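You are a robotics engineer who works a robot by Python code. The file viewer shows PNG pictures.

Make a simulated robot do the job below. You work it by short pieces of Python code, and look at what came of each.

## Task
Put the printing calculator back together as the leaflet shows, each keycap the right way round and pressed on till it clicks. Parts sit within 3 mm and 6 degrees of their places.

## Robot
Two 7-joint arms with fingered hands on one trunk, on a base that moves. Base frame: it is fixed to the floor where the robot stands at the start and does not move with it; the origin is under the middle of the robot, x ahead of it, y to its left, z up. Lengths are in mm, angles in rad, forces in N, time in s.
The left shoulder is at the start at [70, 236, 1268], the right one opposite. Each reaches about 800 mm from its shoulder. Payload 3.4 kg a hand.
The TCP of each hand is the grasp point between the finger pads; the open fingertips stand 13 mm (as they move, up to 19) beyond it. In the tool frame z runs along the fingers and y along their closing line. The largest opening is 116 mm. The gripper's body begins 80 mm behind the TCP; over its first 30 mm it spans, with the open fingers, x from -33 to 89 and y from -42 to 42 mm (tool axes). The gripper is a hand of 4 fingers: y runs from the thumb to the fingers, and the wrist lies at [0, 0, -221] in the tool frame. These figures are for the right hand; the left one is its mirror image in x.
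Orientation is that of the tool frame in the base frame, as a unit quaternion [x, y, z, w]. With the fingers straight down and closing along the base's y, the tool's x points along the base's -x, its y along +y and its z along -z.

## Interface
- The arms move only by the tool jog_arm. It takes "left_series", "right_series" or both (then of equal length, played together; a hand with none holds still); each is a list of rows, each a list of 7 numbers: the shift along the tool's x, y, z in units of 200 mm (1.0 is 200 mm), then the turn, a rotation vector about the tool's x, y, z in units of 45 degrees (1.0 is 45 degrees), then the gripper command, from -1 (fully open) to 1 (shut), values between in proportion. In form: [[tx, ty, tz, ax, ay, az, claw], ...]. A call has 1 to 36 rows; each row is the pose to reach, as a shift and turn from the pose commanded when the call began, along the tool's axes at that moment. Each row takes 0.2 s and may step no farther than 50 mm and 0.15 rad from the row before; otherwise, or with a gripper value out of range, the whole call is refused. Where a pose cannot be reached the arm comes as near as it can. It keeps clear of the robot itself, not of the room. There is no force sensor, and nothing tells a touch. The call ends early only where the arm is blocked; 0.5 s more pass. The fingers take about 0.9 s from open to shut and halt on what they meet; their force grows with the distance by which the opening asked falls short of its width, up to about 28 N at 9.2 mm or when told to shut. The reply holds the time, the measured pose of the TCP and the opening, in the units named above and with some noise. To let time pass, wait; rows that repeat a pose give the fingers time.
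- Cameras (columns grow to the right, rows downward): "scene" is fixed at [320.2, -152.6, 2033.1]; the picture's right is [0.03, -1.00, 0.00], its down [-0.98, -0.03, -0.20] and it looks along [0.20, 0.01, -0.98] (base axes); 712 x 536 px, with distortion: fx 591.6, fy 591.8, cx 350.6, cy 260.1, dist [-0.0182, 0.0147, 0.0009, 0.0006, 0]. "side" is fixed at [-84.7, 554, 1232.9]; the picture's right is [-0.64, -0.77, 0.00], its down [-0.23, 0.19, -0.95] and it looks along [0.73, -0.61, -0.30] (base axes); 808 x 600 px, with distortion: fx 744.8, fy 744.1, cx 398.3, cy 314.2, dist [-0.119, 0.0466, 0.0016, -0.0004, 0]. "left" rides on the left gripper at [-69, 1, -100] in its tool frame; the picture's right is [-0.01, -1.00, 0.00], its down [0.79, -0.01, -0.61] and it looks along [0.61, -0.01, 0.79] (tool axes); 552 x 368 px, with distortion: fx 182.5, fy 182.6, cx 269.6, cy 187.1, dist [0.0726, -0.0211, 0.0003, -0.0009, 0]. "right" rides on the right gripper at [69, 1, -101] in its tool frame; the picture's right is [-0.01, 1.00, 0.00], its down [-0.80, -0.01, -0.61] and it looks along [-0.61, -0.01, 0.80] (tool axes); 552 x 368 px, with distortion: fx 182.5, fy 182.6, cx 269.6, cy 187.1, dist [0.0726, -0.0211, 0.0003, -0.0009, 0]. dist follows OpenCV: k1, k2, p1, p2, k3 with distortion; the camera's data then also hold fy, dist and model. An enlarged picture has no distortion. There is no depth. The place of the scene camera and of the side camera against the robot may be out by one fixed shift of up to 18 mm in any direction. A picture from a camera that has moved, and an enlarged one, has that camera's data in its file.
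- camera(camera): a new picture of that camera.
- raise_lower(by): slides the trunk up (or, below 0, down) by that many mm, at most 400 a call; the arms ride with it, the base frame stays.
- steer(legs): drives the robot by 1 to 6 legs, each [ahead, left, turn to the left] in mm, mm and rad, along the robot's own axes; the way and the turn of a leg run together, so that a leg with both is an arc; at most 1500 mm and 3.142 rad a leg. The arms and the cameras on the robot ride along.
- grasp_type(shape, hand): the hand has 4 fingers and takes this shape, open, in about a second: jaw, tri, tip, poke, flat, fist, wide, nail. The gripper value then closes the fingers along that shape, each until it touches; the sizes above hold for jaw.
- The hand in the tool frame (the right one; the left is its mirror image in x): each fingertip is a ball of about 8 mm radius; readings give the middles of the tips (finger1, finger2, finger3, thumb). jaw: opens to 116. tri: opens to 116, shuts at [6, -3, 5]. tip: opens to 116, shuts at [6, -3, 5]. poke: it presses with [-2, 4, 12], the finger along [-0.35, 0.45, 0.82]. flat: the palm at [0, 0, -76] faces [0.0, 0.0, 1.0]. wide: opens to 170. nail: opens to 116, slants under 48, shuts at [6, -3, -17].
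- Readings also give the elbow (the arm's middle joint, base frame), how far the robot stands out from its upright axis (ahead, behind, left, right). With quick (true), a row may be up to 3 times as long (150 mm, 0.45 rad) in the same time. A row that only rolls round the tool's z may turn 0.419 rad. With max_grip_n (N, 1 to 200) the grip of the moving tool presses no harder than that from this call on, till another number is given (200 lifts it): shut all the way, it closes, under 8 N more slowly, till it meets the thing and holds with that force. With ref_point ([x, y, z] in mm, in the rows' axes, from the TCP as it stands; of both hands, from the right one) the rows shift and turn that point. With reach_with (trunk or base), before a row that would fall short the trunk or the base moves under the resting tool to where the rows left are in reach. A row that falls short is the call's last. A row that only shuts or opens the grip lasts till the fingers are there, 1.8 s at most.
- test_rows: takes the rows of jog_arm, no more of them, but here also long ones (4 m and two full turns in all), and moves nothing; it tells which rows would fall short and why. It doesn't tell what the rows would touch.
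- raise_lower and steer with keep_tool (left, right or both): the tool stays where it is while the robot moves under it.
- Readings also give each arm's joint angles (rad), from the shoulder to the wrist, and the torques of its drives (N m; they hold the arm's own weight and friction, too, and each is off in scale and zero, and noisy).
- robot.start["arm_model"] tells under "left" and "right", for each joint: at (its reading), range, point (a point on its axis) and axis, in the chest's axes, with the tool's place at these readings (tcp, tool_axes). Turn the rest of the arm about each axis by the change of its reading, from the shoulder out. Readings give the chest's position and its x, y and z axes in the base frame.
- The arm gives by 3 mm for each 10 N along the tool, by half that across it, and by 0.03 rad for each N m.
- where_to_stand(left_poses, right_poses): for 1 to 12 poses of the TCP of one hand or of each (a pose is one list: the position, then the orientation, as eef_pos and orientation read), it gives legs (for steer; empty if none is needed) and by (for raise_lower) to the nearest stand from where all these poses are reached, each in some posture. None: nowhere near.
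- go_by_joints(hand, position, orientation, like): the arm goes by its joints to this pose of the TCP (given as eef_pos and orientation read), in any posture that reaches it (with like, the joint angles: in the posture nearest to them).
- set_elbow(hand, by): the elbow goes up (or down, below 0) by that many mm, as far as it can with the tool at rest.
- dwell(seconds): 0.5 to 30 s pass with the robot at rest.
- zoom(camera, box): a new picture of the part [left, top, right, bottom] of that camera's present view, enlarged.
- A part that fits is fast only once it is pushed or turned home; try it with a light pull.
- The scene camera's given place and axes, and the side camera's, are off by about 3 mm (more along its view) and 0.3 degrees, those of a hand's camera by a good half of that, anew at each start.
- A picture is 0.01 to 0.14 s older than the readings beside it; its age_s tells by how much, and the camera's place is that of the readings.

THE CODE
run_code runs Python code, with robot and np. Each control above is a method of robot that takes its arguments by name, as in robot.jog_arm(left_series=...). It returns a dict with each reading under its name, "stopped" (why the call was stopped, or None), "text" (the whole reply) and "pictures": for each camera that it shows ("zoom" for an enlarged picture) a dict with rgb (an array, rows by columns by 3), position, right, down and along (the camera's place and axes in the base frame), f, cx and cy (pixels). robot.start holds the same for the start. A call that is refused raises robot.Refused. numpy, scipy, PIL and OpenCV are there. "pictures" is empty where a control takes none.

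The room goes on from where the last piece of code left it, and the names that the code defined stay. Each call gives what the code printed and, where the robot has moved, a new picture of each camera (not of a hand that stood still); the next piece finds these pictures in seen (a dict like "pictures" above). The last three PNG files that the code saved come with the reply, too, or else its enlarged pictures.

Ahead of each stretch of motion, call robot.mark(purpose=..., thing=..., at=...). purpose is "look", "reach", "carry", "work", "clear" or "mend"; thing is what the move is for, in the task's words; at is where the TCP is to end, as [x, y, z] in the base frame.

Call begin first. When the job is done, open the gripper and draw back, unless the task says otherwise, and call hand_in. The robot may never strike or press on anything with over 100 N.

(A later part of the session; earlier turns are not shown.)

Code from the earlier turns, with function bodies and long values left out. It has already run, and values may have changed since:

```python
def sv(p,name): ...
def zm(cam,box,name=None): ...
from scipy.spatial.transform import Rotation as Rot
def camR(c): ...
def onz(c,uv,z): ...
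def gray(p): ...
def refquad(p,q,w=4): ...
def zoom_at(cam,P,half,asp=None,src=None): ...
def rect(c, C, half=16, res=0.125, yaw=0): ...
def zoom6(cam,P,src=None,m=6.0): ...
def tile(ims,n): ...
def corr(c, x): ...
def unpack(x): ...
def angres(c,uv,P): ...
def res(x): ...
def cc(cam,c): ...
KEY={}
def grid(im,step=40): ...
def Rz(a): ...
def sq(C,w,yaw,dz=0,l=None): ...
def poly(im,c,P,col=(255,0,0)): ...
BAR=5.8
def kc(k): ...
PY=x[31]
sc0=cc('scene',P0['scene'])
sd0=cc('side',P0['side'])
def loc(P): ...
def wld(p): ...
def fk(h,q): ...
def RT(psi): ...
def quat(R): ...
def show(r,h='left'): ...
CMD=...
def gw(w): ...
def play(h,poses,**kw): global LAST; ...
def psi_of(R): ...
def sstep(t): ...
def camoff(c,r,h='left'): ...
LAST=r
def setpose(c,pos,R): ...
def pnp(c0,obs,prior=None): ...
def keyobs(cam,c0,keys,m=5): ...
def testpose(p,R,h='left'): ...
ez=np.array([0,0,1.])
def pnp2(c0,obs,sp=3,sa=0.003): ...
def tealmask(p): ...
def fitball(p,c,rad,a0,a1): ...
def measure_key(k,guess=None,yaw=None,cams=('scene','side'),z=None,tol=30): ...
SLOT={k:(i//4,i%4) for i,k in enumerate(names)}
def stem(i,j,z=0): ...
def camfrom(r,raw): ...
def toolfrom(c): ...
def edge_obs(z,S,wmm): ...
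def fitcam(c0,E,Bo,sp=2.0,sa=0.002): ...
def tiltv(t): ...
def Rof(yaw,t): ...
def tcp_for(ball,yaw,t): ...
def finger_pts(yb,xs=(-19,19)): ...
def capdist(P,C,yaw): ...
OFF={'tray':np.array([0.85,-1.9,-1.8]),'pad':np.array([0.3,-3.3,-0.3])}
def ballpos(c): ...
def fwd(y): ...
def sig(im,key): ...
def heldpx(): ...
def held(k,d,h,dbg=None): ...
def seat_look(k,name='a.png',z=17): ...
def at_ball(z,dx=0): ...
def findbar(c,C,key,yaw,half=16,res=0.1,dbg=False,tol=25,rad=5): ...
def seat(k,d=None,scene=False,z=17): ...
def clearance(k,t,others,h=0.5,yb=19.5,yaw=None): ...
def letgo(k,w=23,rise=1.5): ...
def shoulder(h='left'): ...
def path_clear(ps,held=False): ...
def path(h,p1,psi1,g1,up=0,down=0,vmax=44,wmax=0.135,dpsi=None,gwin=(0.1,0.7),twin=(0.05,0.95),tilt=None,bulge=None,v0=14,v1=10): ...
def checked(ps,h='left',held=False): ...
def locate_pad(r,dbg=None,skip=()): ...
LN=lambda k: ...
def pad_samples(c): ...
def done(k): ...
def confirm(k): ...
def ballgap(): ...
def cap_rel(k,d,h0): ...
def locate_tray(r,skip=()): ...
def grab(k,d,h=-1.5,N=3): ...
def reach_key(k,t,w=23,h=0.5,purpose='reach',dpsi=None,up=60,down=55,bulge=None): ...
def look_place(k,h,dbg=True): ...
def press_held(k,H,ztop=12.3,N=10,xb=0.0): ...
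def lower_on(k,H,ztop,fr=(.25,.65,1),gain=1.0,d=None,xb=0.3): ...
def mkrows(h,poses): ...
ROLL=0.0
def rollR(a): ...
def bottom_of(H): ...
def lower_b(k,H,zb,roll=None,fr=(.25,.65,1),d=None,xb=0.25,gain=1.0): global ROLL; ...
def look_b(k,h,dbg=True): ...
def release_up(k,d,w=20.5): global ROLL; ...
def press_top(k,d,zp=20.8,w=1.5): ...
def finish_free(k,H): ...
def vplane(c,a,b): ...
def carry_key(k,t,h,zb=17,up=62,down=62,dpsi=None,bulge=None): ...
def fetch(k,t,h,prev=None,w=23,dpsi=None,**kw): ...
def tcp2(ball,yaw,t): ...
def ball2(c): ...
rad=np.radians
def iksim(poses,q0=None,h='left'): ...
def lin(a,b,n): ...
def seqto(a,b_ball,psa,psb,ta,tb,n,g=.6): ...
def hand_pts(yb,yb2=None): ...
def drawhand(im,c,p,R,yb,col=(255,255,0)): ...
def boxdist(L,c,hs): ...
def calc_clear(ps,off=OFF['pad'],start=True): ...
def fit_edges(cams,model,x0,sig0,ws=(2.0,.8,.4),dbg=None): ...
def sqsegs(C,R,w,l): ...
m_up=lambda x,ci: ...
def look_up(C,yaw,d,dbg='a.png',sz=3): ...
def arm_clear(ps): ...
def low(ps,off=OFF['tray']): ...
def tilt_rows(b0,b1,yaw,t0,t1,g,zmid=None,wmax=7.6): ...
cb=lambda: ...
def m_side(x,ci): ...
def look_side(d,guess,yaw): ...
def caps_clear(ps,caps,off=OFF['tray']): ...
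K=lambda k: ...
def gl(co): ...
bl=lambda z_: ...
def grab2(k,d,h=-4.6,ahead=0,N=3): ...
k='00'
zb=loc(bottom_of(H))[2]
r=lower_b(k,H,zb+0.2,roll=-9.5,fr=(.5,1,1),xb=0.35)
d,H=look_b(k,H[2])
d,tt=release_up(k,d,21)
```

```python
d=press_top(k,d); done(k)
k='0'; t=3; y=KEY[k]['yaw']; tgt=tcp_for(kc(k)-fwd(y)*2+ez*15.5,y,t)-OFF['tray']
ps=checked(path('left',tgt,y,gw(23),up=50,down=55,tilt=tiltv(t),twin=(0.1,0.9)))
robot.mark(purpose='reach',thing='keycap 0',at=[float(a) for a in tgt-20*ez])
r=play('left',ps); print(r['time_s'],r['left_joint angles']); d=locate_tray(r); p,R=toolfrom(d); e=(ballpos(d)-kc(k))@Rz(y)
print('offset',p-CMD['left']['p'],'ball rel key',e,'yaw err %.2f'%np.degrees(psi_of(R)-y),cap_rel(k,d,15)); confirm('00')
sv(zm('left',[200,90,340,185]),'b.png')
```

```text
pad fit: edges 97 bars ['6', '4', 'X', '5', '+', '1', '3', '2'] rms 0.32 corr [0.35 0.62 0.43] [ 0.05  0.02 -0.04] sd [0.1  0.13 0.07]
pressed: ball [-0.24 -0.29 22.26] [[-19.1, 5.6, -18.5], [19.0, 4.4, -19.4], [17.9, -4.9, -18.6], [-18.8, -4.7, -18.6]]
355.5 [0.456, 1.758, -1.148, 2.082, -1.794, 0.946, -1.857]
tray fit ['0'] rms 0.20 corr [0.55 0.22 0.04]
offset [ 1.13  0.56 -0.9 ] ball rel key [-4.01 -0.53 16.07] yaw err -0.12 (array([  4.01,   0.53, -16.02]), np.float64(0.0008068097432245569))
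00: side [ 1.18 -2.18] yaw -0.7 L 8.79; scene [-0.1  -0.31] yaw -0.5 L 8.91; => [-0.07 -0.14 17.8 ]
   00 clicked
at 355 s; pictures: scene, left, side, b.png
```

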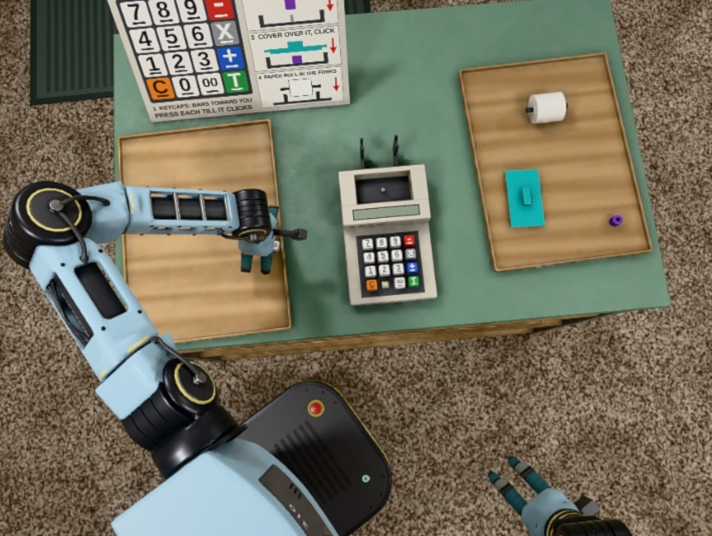

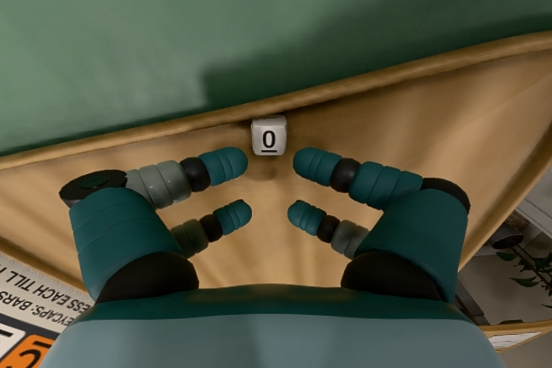

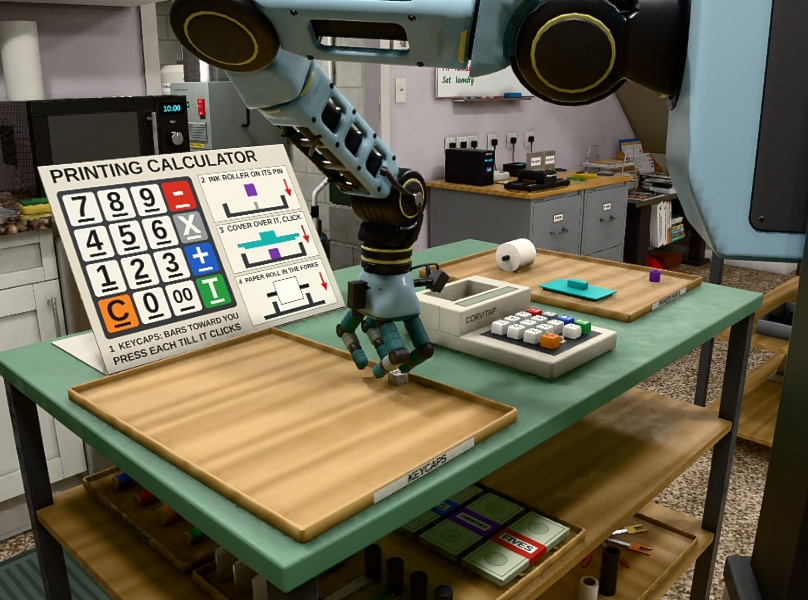

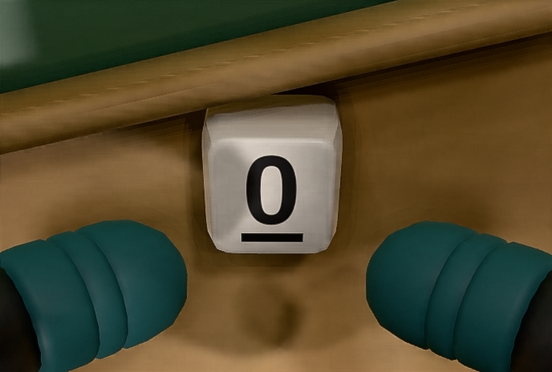

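```python
h=grab2(k,d,-4.6,ahead=1.5); sv(zm('left',[225,120,317,190]),'c.png'); assert h<-3.9
r=carry_key(k,t,h,zb=19,up=58,down=52); print(r['left_fingertips'])
d,H=look_place(k,h,True)
```

```text
tray fit ['0'] rms 0.38 corr [-1.11  0.04  0.01]
top rel balls [-0.33 -0.21  3.32] [ 0.11 -0.21  3.91]
shut: trim [-1.61  0.   -0.99] gap 34.0 top rel balls [0.66 0.22 4.83] yaw -0.5 [[-19.4, 16.8, -17.4], [19.5, 10.8, -16.6], [19.2, -10.0, -16.4], [-18.6, -17.2, -17.9]]
0 t 361.8 w 10.9 q [0.721, 0.906, -1.021, 1.899, -2.037, 1.555, 0.3] elbow [541.1, 90.0, 1138.3]
ball gap 18.83
[[-18.7, 15.5, -16.7], [18.9, 7.3, -17.5], [18.4, -7.0, -17.3], [-19.6, -16.3, -17.6]]
pad fit: edges 89 bars ['6', '4', 'X', '5', '+', '1', '3', '2', 'T'] rms 0.30 corr [-1.08  0.58  0.48] [ 0.06 -0.04 -0.06] sd [0.1  0.13 0.07]
offset [ 1.57 -3.31  0.66] top rel balls [0.67 0.16 4.07] | cap top rel stem foot [ 0.66 -0.38 35.13] yaw err -2.35
at 362 s; pictures: scene, left, side, c.png, b.png, a.png
```

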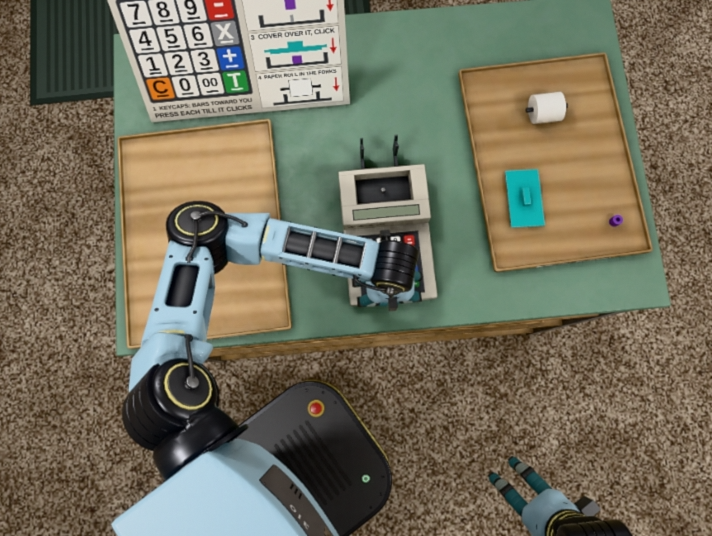

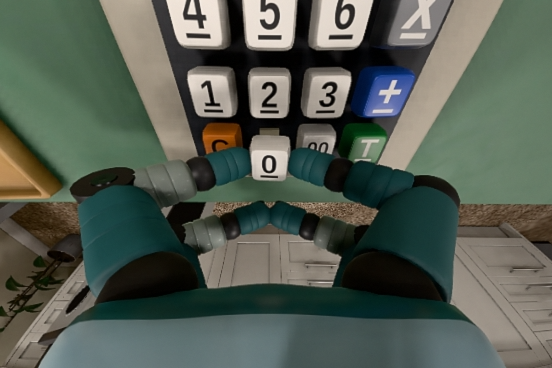

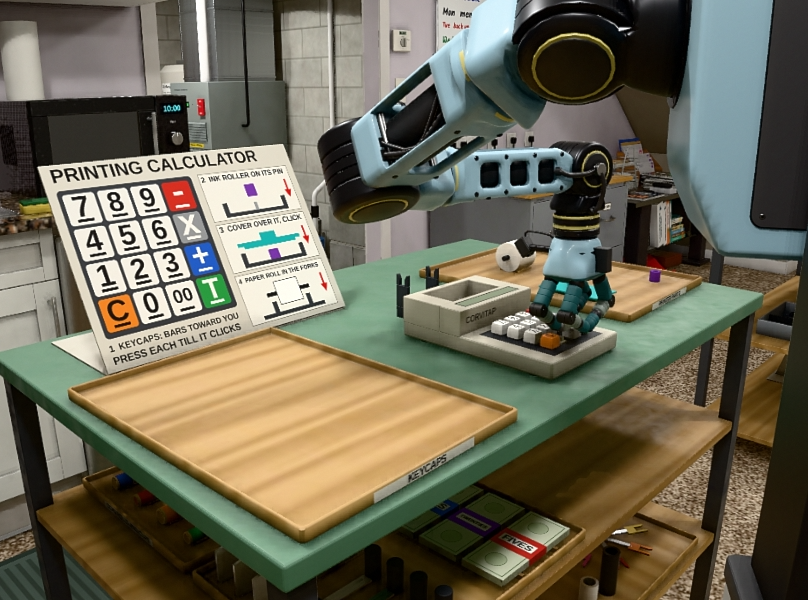

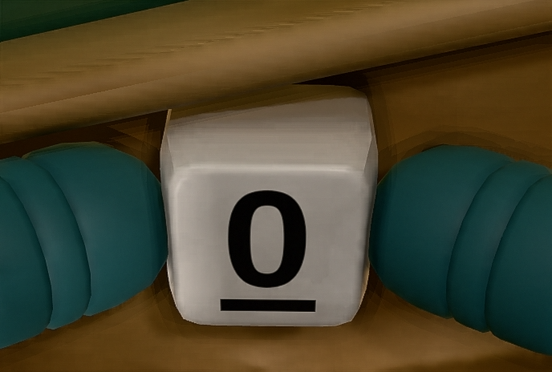

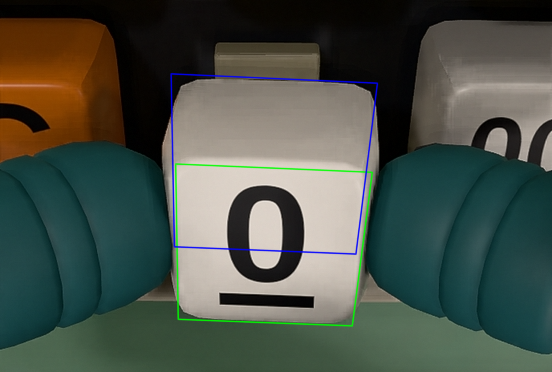

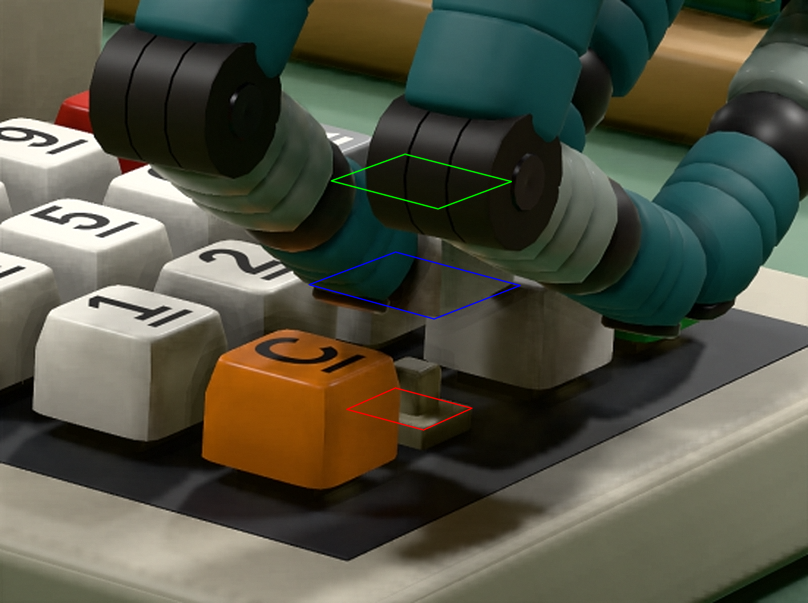

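```python
def capR(x): return Rz(x[3])@Rot.from_rotvec([x[4],x[5],0]).as_matrix()
def m_held(x,ci):
    R=capR(x); P=lambda *a:x[:3]+R@np.array(a,float); Lb=LN('0')/2; T_=14.7; w=x[6]
    return [(P(-BAR+.68,-3.8,T_),P(-BAR+.68,3.8,T_)),(P(-BAR-.68,-3.8,T_),P(-BAR-.68,3.8,T_)),(P(-BAR-.3,Lb,T_),P(-BAR+.3,Lb,T_)),(P(-BAR-.3,-Lb,T_),P(-BAR+.3,-Lb,T_)),
            (P(10,-6.5,0),P(10,6.5,0)),(P(7.6,w,1.5),P(7.6,w,7)),(P(7.6,-w,1.5),P(7.6,-w,7)),(P(-8.4,-5,T_-.3),P(-8.4,5,T_-.3))]
def fit_held(d,H,dbg='b.png'):
    z=setpose(zm('left',[235,126,305,188]),d['position'],camR(d)); x0=np.r_[H[0]-ez*14.7,H[1],0,0,10]
    x,rms=fit_edges([z],m_held,x0,np.array([1,1,.7,.05,.05,.05,.2]),ws=(.45,.3),dbg=dbg)
    print('underside rel stem',loc(x[:3])-loc(stem(*SLOT[k])),'yaw,roll,pitch',np.degrees([x[3]-PY,x[4],x[5]]).round(1),'w %.2f rms %.3f'%(x[6],rms)); return x
xh=fit_held(d,H,None)
r=lower_b(k,H,12.6,d=d,xb=0.1); d,H=look_b(k,H[2],True); xh=fit_held(d,H,'c.png'); print(r['left_fingertips'])
```

```text
underside rel stem [ 0.22 -0.78 20.34] yaw,roll,pitch [-0.5 -2.3  2. ] w 9.94 rms 0.031
pad fit: edges 71 bars ['6', '4', 'X', '5', '+', '1', '3', '2'] rms 0.32 corr [-0.53  0.09  0.09] [-0.01  0.02 -0.07] sd [0.1  0.13 0.07]
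offset [ 1.68 -3.4   0.56] top rel balls [0.59 0.21 4.04] | cap top rel stem foot [-0.25 -0.58 26.89] yaw err -1.15 
   underside rel stem foot [-0.25 -0.58 12.19] ball z 22.8
underside rel stem [-0.62 -1.06 12.13] yaw,roll,pitch [ 0.9 -2.7  1.8] w 9.93 rms 0.036
[[-18.7, 15.5, -16.7], [18.9, 7.3, -17.5], [18.4, -7.0, -17.3], [-18.7, -15.8, -18.3]]
at 363 s; pictures: scene, left, side, b.png, a.png, c.png
```

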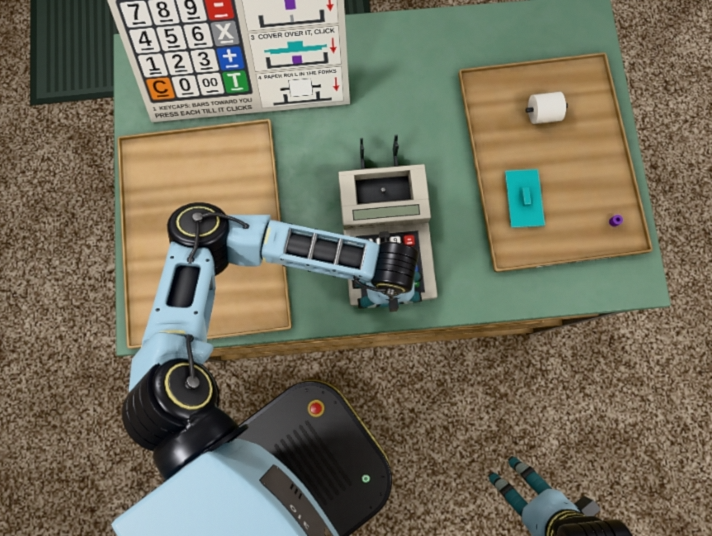

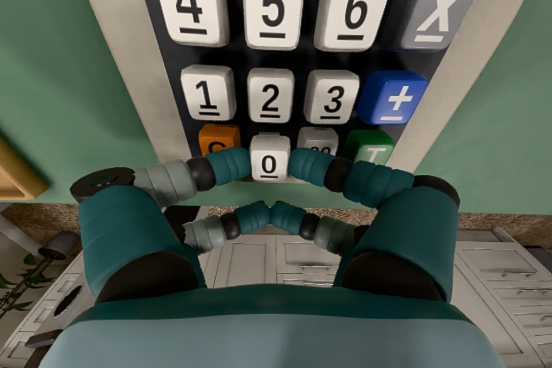

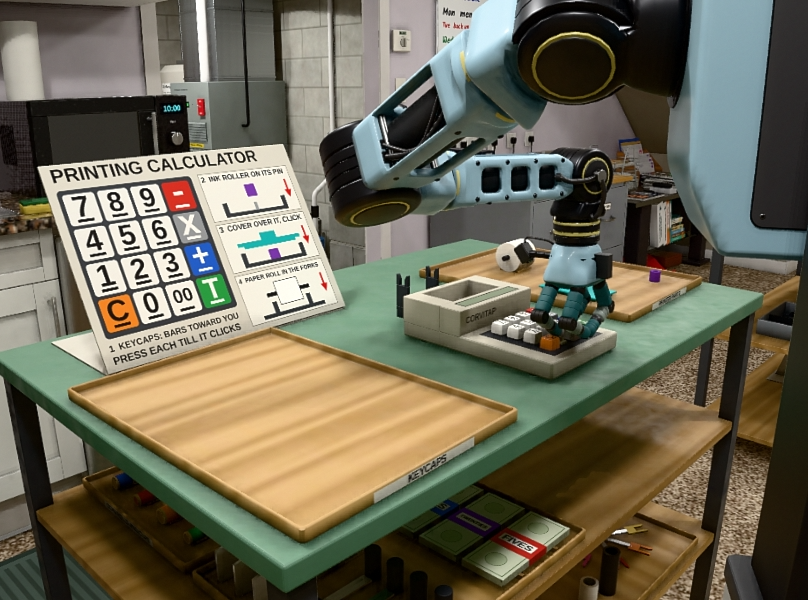

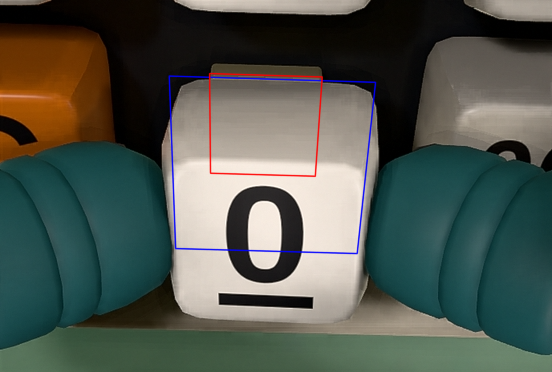

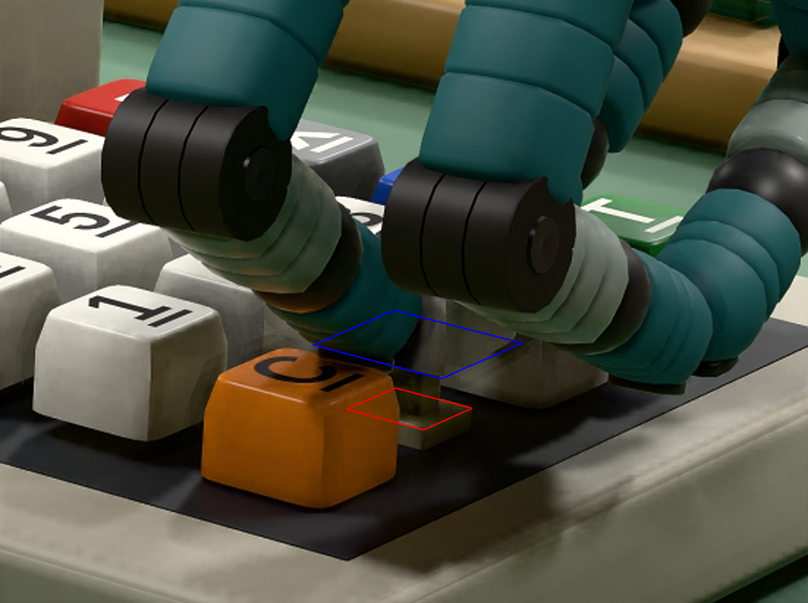

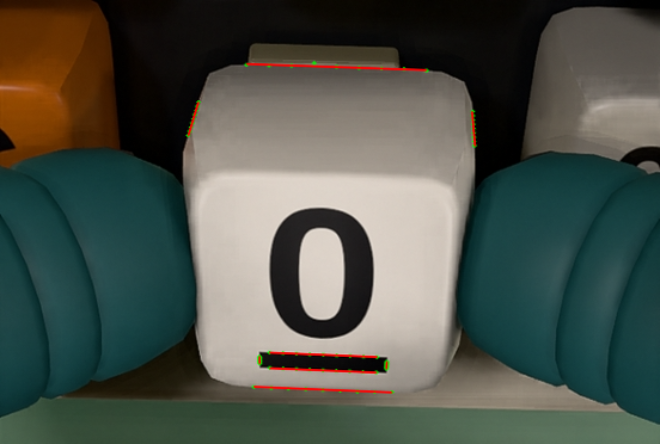

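```python
c=CMD['left']; sh=Rz(PY)@np.array([.45,1.05,0])
r=play('left',[(c['p']+sh,c['R'],1.0),(c['p']+sh,c['R'],1.0)]); d,H=look_b(k,H[2],True); xh=fit_held(d,H,'c.png')
```

```text
pad fit: edges 77 bars ['6', '4', 'X', '5', '+', '1', '3', '2'] rms 0.35 corr [-0.5   0.42  0.94] [ 0.04 -0.01 -0.05] sd [0.1  0.13 0.07]
offset [ 1.63 -3.66  0.47] top rel balls [0.59 0.15 4.13] | cap top rel stem foot [ 0.11  0.13 26.9 ] yaw err -1.04 
   underside rel stem foot [ 0.11  0.13 12.2 ] ball z 22.8
underside rel stem [-0.03 -0.32 12.29] yaw,roll,pitch [ 1.  -2.5  1.1] w 9.90 rms 0.036
at 363 s; pictures: scene, side, b.png, a.png, c.png
```

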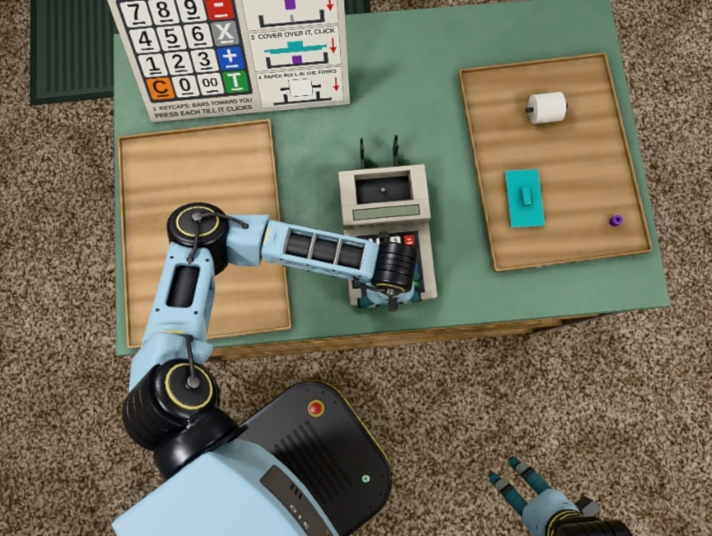

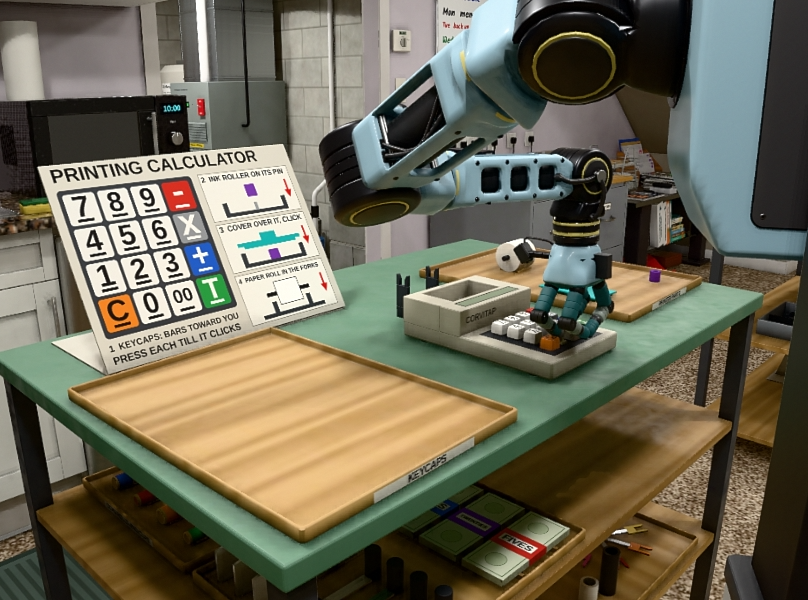

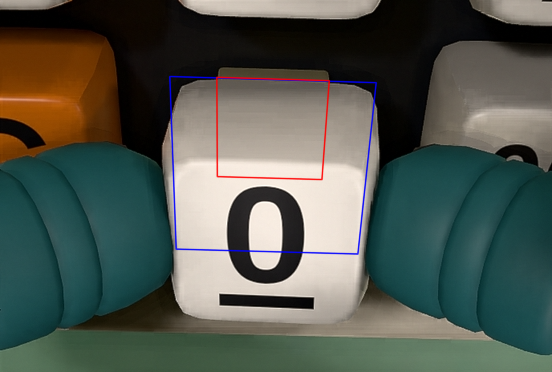

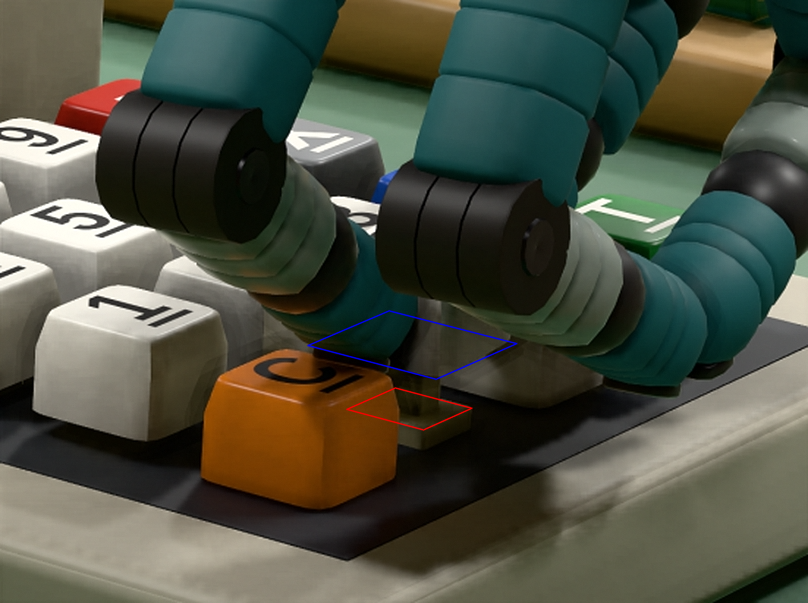

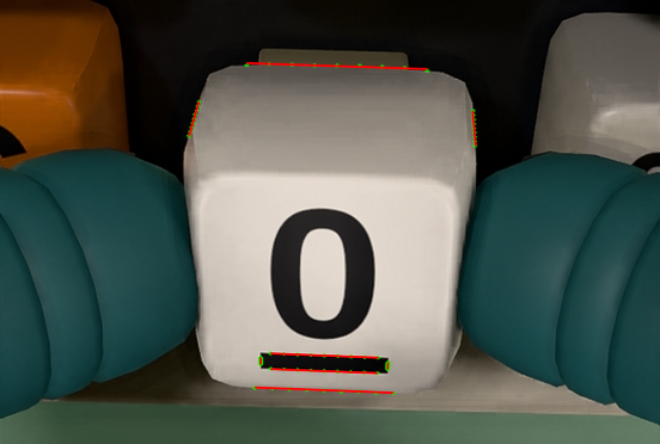

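```python
c=CMD['left']; robot.mark(purpose='work',thing='keycap 0',at=[float(a) for a in c['p']])
r=play('left',[(c['p'],c['R'],gw(20.5))]); d=locate_pad(r); q=cap_rel(k,d,loc(ballpos(d))[2]-19); print(loc(ballpos(d))-loc(stem(*SLOT[k])),q)
if q is not None: print('top',loc(ballpos(d)+Rz(psi_of(toolfrom(d)[1]))@q[0])-loc(stem(*SLOT[k])))
sv(zm('left',[225,120,317,190]),'b.png'); sv(zoom6('side',stem(*SLOT[k],15),sd0,10),'a.png')
```

```text
pad fit: edges 69 bars ['6', '4', 'X', '5', '+', '1', '3', '2'] rms 0.32 corr [-0.43  0.21  0.89] [0.   0.03 0.04] sd [0.1  0.12 0.06]
[-0.17  0.61 23.44] (array([-0.08, -0.91, -4.45]), np.float64(-0.0029932270655476934))
top [-0.23 -0.3  18.99]
at 365 s; pictures: scene, left, side, b.png, a.png
```

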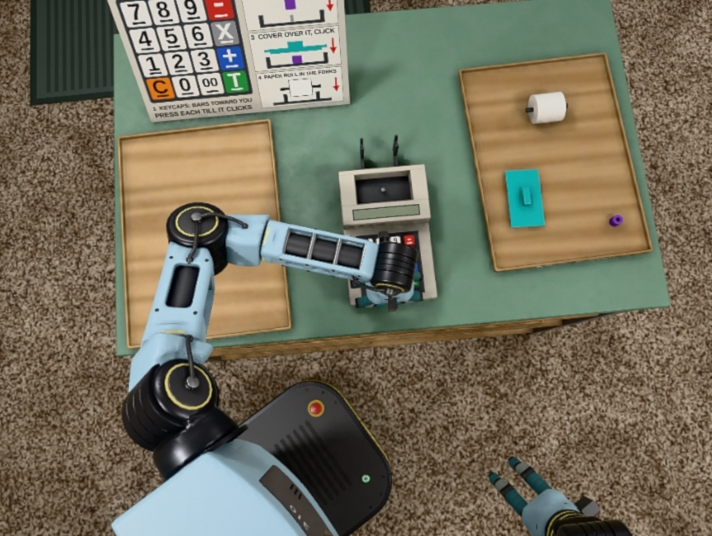

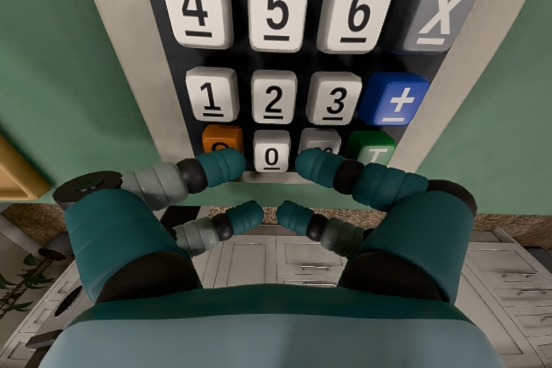

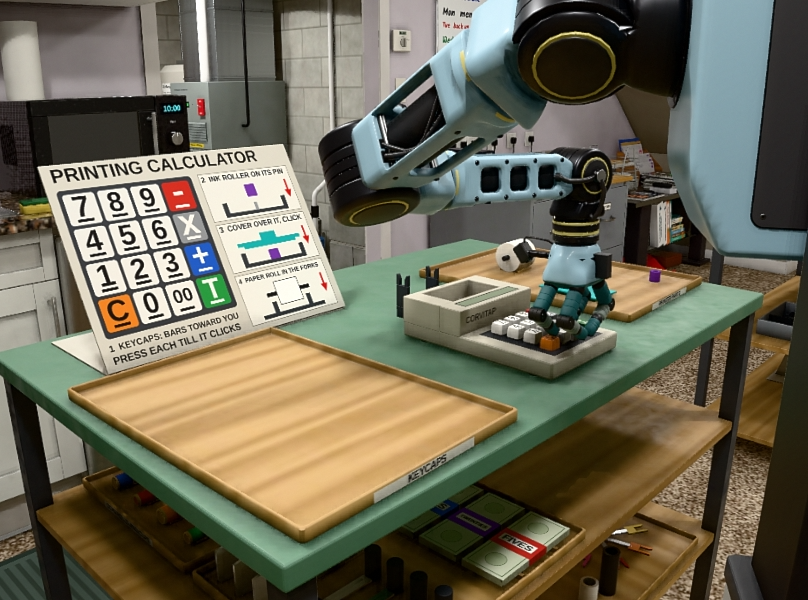

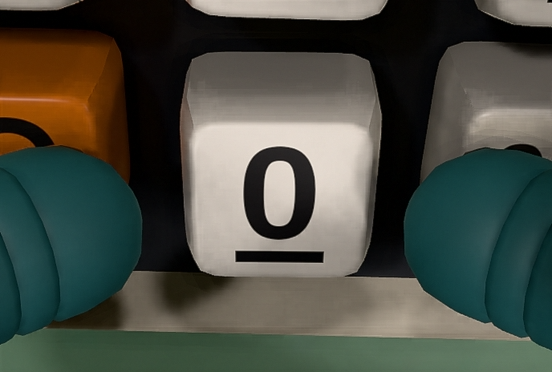

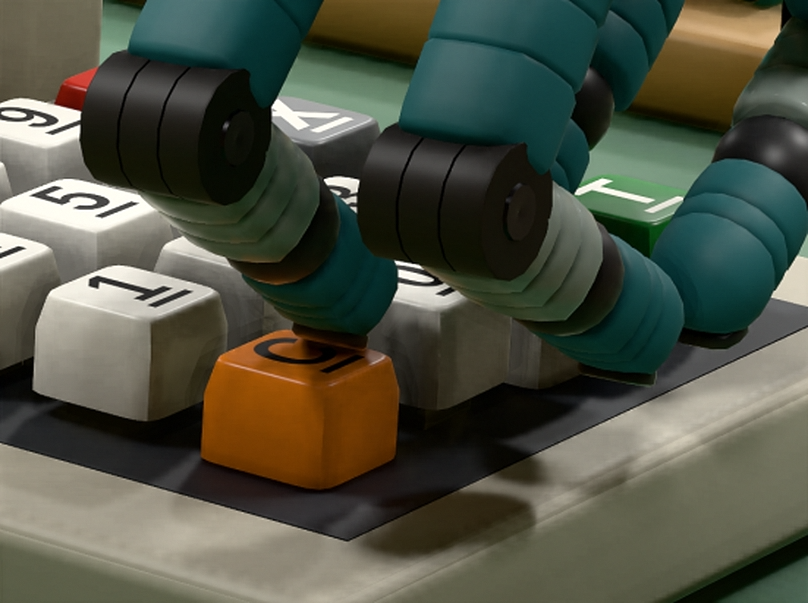

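```python
i,j=SLOT[k]; c=CMD['left']; b0=ballpos(d)-ez*0.6; ab=lambda z_:c['p']+(stem(i,j,z_)-0.3*fwd(PY)-b0); g=gw(1.5)
ps=[(ab(27),c['R'],c['g']),(ab(32),c['R'],c['g']),(ab(32.5),c['R'],gw(10)),(ab(32),c['R'],g),(ab(29),c['R'],g),(ab(25),c['R'],g),(ab(21.3),c['R'],g),(ab(20.5),c['R'],g)]
r=play('left',ps,max_grip_n=200); d=locate_pad(LAST); print('pressed: ball',loc(ballpos(d))-loc(stem(i,j))); done(k)
s1=robot.camera(camera='scene')['pictures']['scene']
sv(zm('scene',[450,40,690,290]),'a.png'); sv(zm('side',[470,210,700,330]),'b.png'); sv(zm('side',[170,165,345,325]),'c.png')
```

```text
pad fit: edges 64 bars ['6', '4', 'X', '5', '+', '1', '3', '2'] rms 0.38 corr [-0.97  1.43  0.31] [-0.05  0.1   0.02] sd [0.1  0.13 0.07]
pressed: ball [-1.49 -0.45 21.72]
at 368 s; pictures: scene, left, side, a.png, b.png, c.png
```

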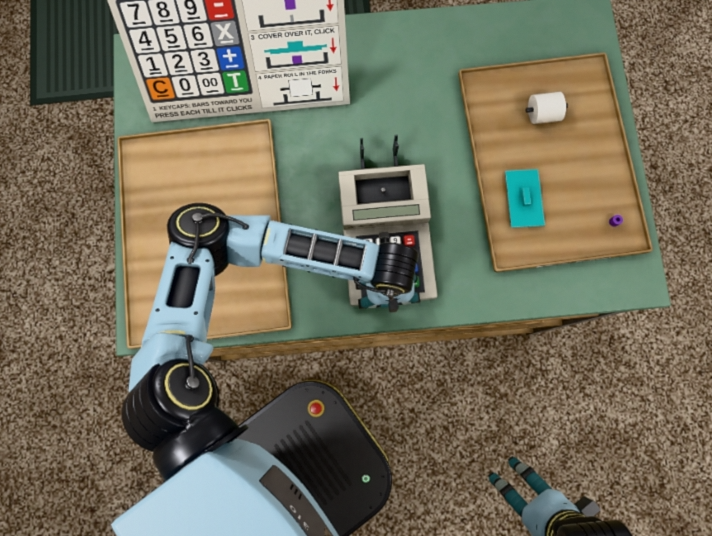

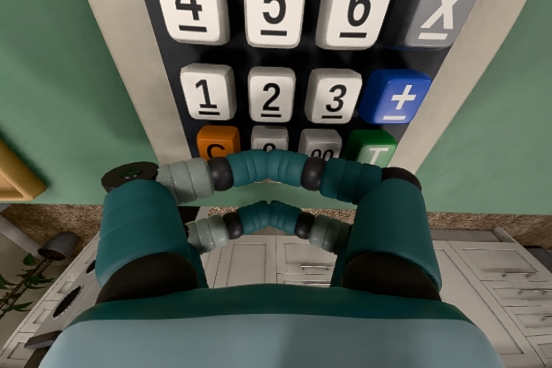

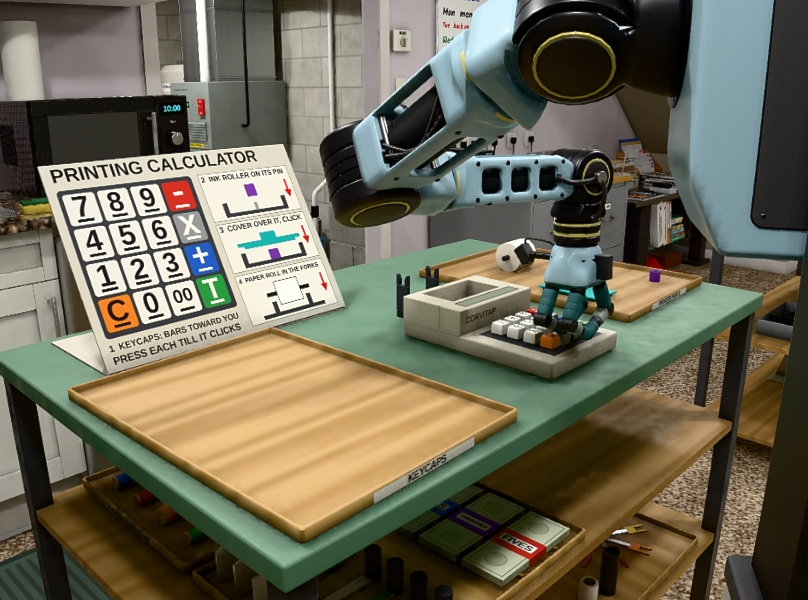

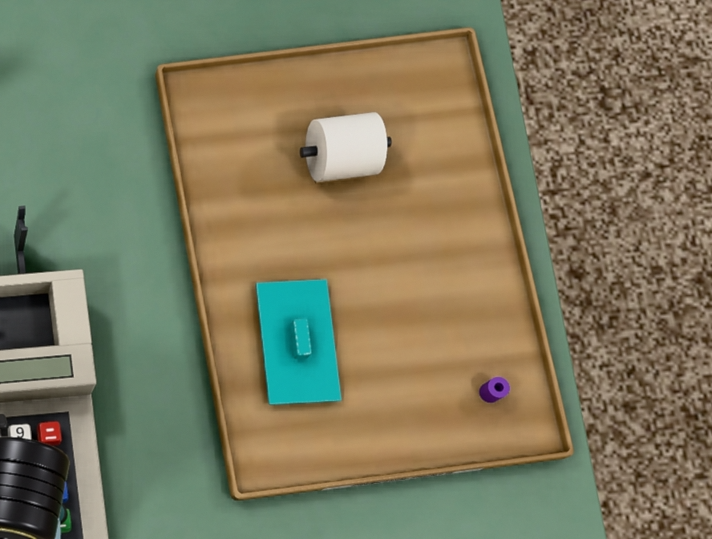

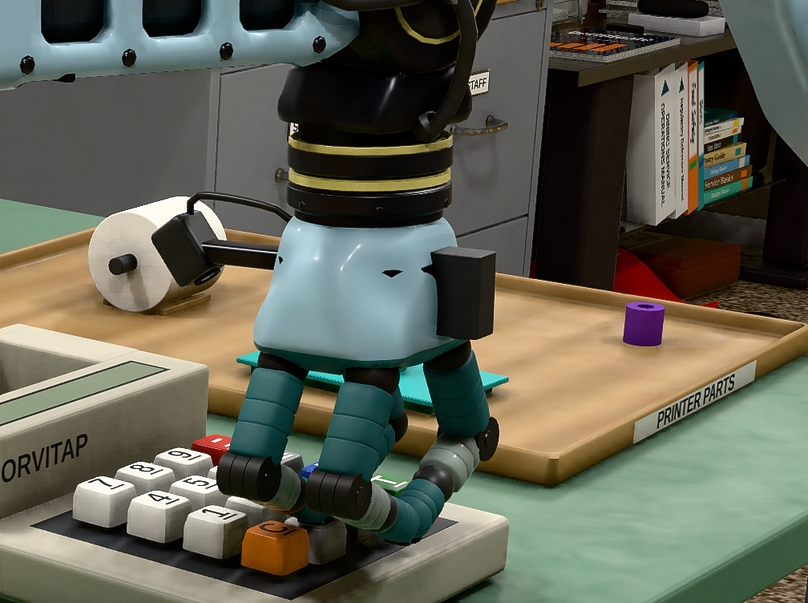

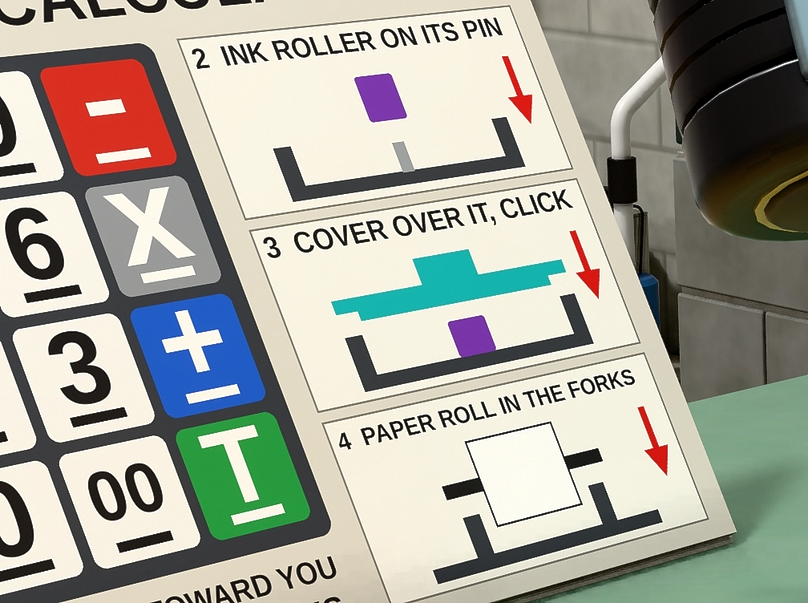

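```python
GJ=np.array([-19.,0,5]); GC=np.array([0.,0,5])
def pj(ball,yaw,t,G=GJ): R=Rof(yaw,t); return (np.array(ball,float)-R@G,R)
ROLLER=np.array([659.5,-677.7,884.6]); HANDLE=np.array([703.2,-496,887.1]); PAPER=np.array([890.,-542,893.6])
for DB in ([73,-515,0],):
  DB=np.array(DB,float)
  for sgn in(1,-1):
    W=[pj(ROLLER+ez*55,PY,28),pj(ROLLER-ez*5,PY,28),pj(ROLLER+ez*80,PY,28),pj(wld([146.3,0,80]),PY,28),pj(wld([146.3,0,27]),PY,28),pj(wld([146.3,0,70]),PY,28),
       pj(HANDLE+ez*50,rad(4),3),pj(HANDLE-ez*5,rad(4),3),pj(HANDLE+ez*80,rad(4),3),pj(wld([146.3,0,80]),PY+sgn*np.pi/2,3),pj(wld([146.3,0,45]),PY+sgn*np.pi/2,3),pj(wld([146.3,0,90]),PY+sgn*np.pi/2,3),
       pj(PAPER+ez*70,PY+sgn*np.pi/2,0,GC),pj(PAPER,PY+sgn*np.pi/2,0,GC),pj(PAPER+ez*90,PY+sgn*np.pi/2,0,GC),pj(wld([234.6,0,95]),PY+sgn*np.pi/2,0,GC),pj(wld([234.6,0,32]),PY+sgn*np.pi/2,0,GC)]
    ps=[(p-DB,R,0) for p,R in W]
    try: print(DB,sgn,robot.test_rows(left_series=mkrows('left',ps))['text'].split('\n')[0][:300])
    except robot.Refused as e_: print('refused',e_)
    c=CMD['left']; seq=[]; a=(c['p'],c['R'],0)
    for b_ in ps: seq+=lin(a,b_,5); a=b_
    o=iksim(seq)
    for n_ in(1,4,7,10,13,16): print('   ',o[n_*5+4][0].round(2),(o[n_*5+4][1]+DB).round())
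sv(zm('scene',[150,300,450,525]),'a.png')
for uv in((312,381),(340,392),(390,470)): print([onz(sc0,uv,z_)[0].round() for z_ in(100,350)])
```

```text
[  73. -515.    0.] 1 every row is in reach
    [ 0.67  0.99 -0.87  1.41 -1.53  1.55 -0.31] [ 615. -401. 1150.]
    [ 0.46  1.88 -1.59  1.2  -0.68  1.28 -1.62] [ 567. -254. 1320.]
    [ 0.03  1.78 -0.72  1.97 -1.57  0.87 -0.29] [ 597. -289. 1309.]
    [ 0.46  2.22 -1.65  1.73 -0.65  0.6  -0.02] [ 516. -244. 1397.]
    [-1.4   2.2   0.4   0.84 -0.67  0.97  0.56] [ 645. -444. 1273.]
    [ 0.42  1.95 -1.54  1.25 -0.64  0.81 -0.06] [ 562. -254. 1338.]
[  73. -515.    0.] -1 every row is in reach
    [ 0.67  0.99 -0.87  1.41 -1.53  1.55 -0.31] [ 615. -401. 1150.]
    [ 0.46  1.88 -1.59  1.2  -0.68  1.28 -1.62] [ 567. -254. 1320.]
    [ 0.03  1.78 -0.72  1.97 -1.57  0.87 -0.29] [ 597. -289. 1309.]
    [ 0.82  2.26 -1.79  1.7  -1.13  0.77 -2.91] [ 481. -208. 1369.]
    [ 0.8   1.04 -0.77  0.84 -1.91  1.41 -2.45] [ 626. -400. 1177.]
    [ 0.62  1.95 -1.63  1.25 -0.78  0.85 -3.14] [ 552. -242. 1329.]
[array([326., -27., 100.]), array([327., -43., 350.])]
[array([ 294., -117.,  100.]), array([ 299., -122.,  350.])]
[array([  61., -279.,  100.]), array([  96., -262.,  350.])]
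at 368 s; pictures: scene, side, a.png
```

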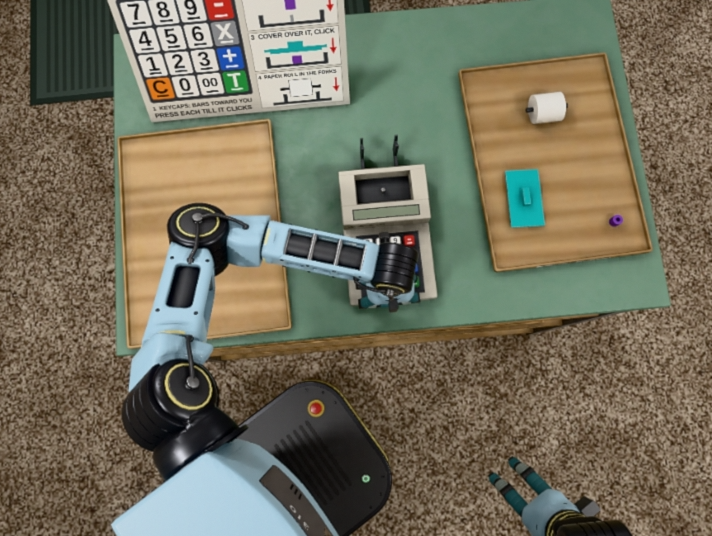

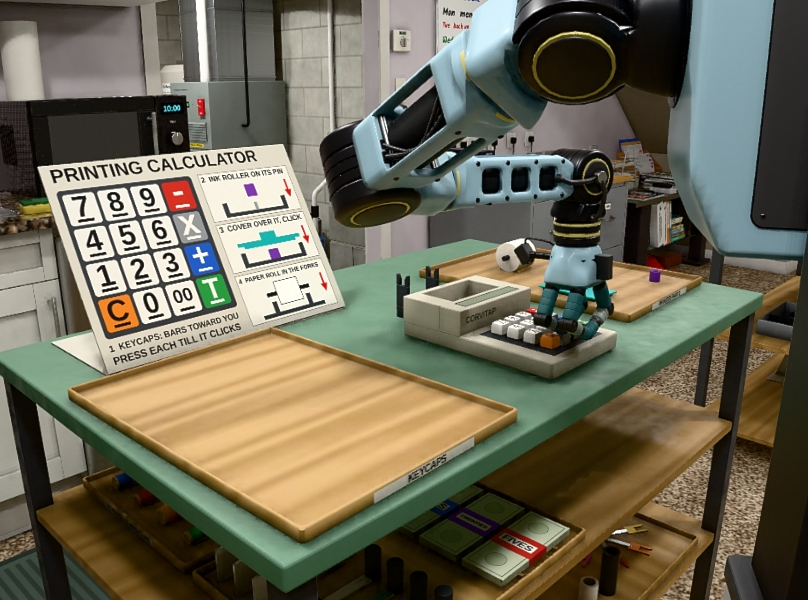

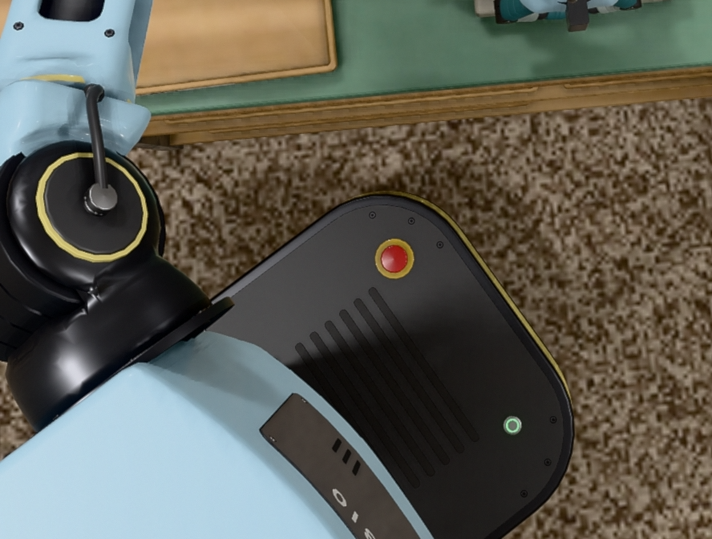

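```python
DB=np.array([95.,-503,0]); TR=28
hv=pj(ROLLER+ez*58,PY,TR); tgt=hv[0]-DB
ps=checked(path('left',tgt,PY,gw(30),up=40,down=0,tilt=tiltv(TR),twin=(0.25,1.0),gwin=(0.3,0.9),v0=16,bulge=0))
print(len(ps),calc_clear(ps).T,loc(tgt))
robot.mark(purpose='clear',thing='keycap 0',at=[float(a) for a in tgt])
r=play('left',ps); print(r['time_s'],r['left_joint angles'])
for k_ in('0','00','7'): confirm(k_)
d=locate_pad(r); seat('0',d); seat('00',d)
```

```text
7 [[99.  99.  93.9 79.7 66.6 58.9 56.5]
 [-4.   6.  23.  32.4 38.9 43.5 46. ]] [-2.13 46.44 69.15]
369.5 [0.717, 1.047, -0.808, 1.6, -1.477, 1.632, -0.138]
0: side [ 1.16 -2.04] yaw 0.2 L 8.91; scene [-0.12 -0.24] yaw 0.1 L 8.90; => [-0.1  -0.09 17.79]
   0 clicked
00: side [ 1.18 -2.16] yaw -0.7 L 8.84; scene [-0.09 -0.3 ] yaw -0.5 L 8.95; => [-0.08 -0.13 17.8 ]
   00 clicked
7: side [ 1.26 -2.09] yaw -0.0 L 8.91; scene none;
pad fit: edges 111 bars ['-', '8', '9', '6', '4', 'X', '5', '+', '1', '3', '2', 'T', 'C', '7'] rms 0.46 corr [-0.6  -0.3   0.77] [ 0.   -0.04  0.12] sd [0.11 0.12 0.07]
0: side [ 1.16 -2.04] yaw 0.2 L 8.91; hand [-1.2   0.13] yaw 0.5 L 8.21; => [-0.17  0.3  17.84]
00: side [ 1.18 -2.16] yaw -0.7 L 8.84; hand none;
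at 369 s; pictures: scene, left, side, 2128_zoom.png, 2129_zoom.png, 2130_zoom.png
```

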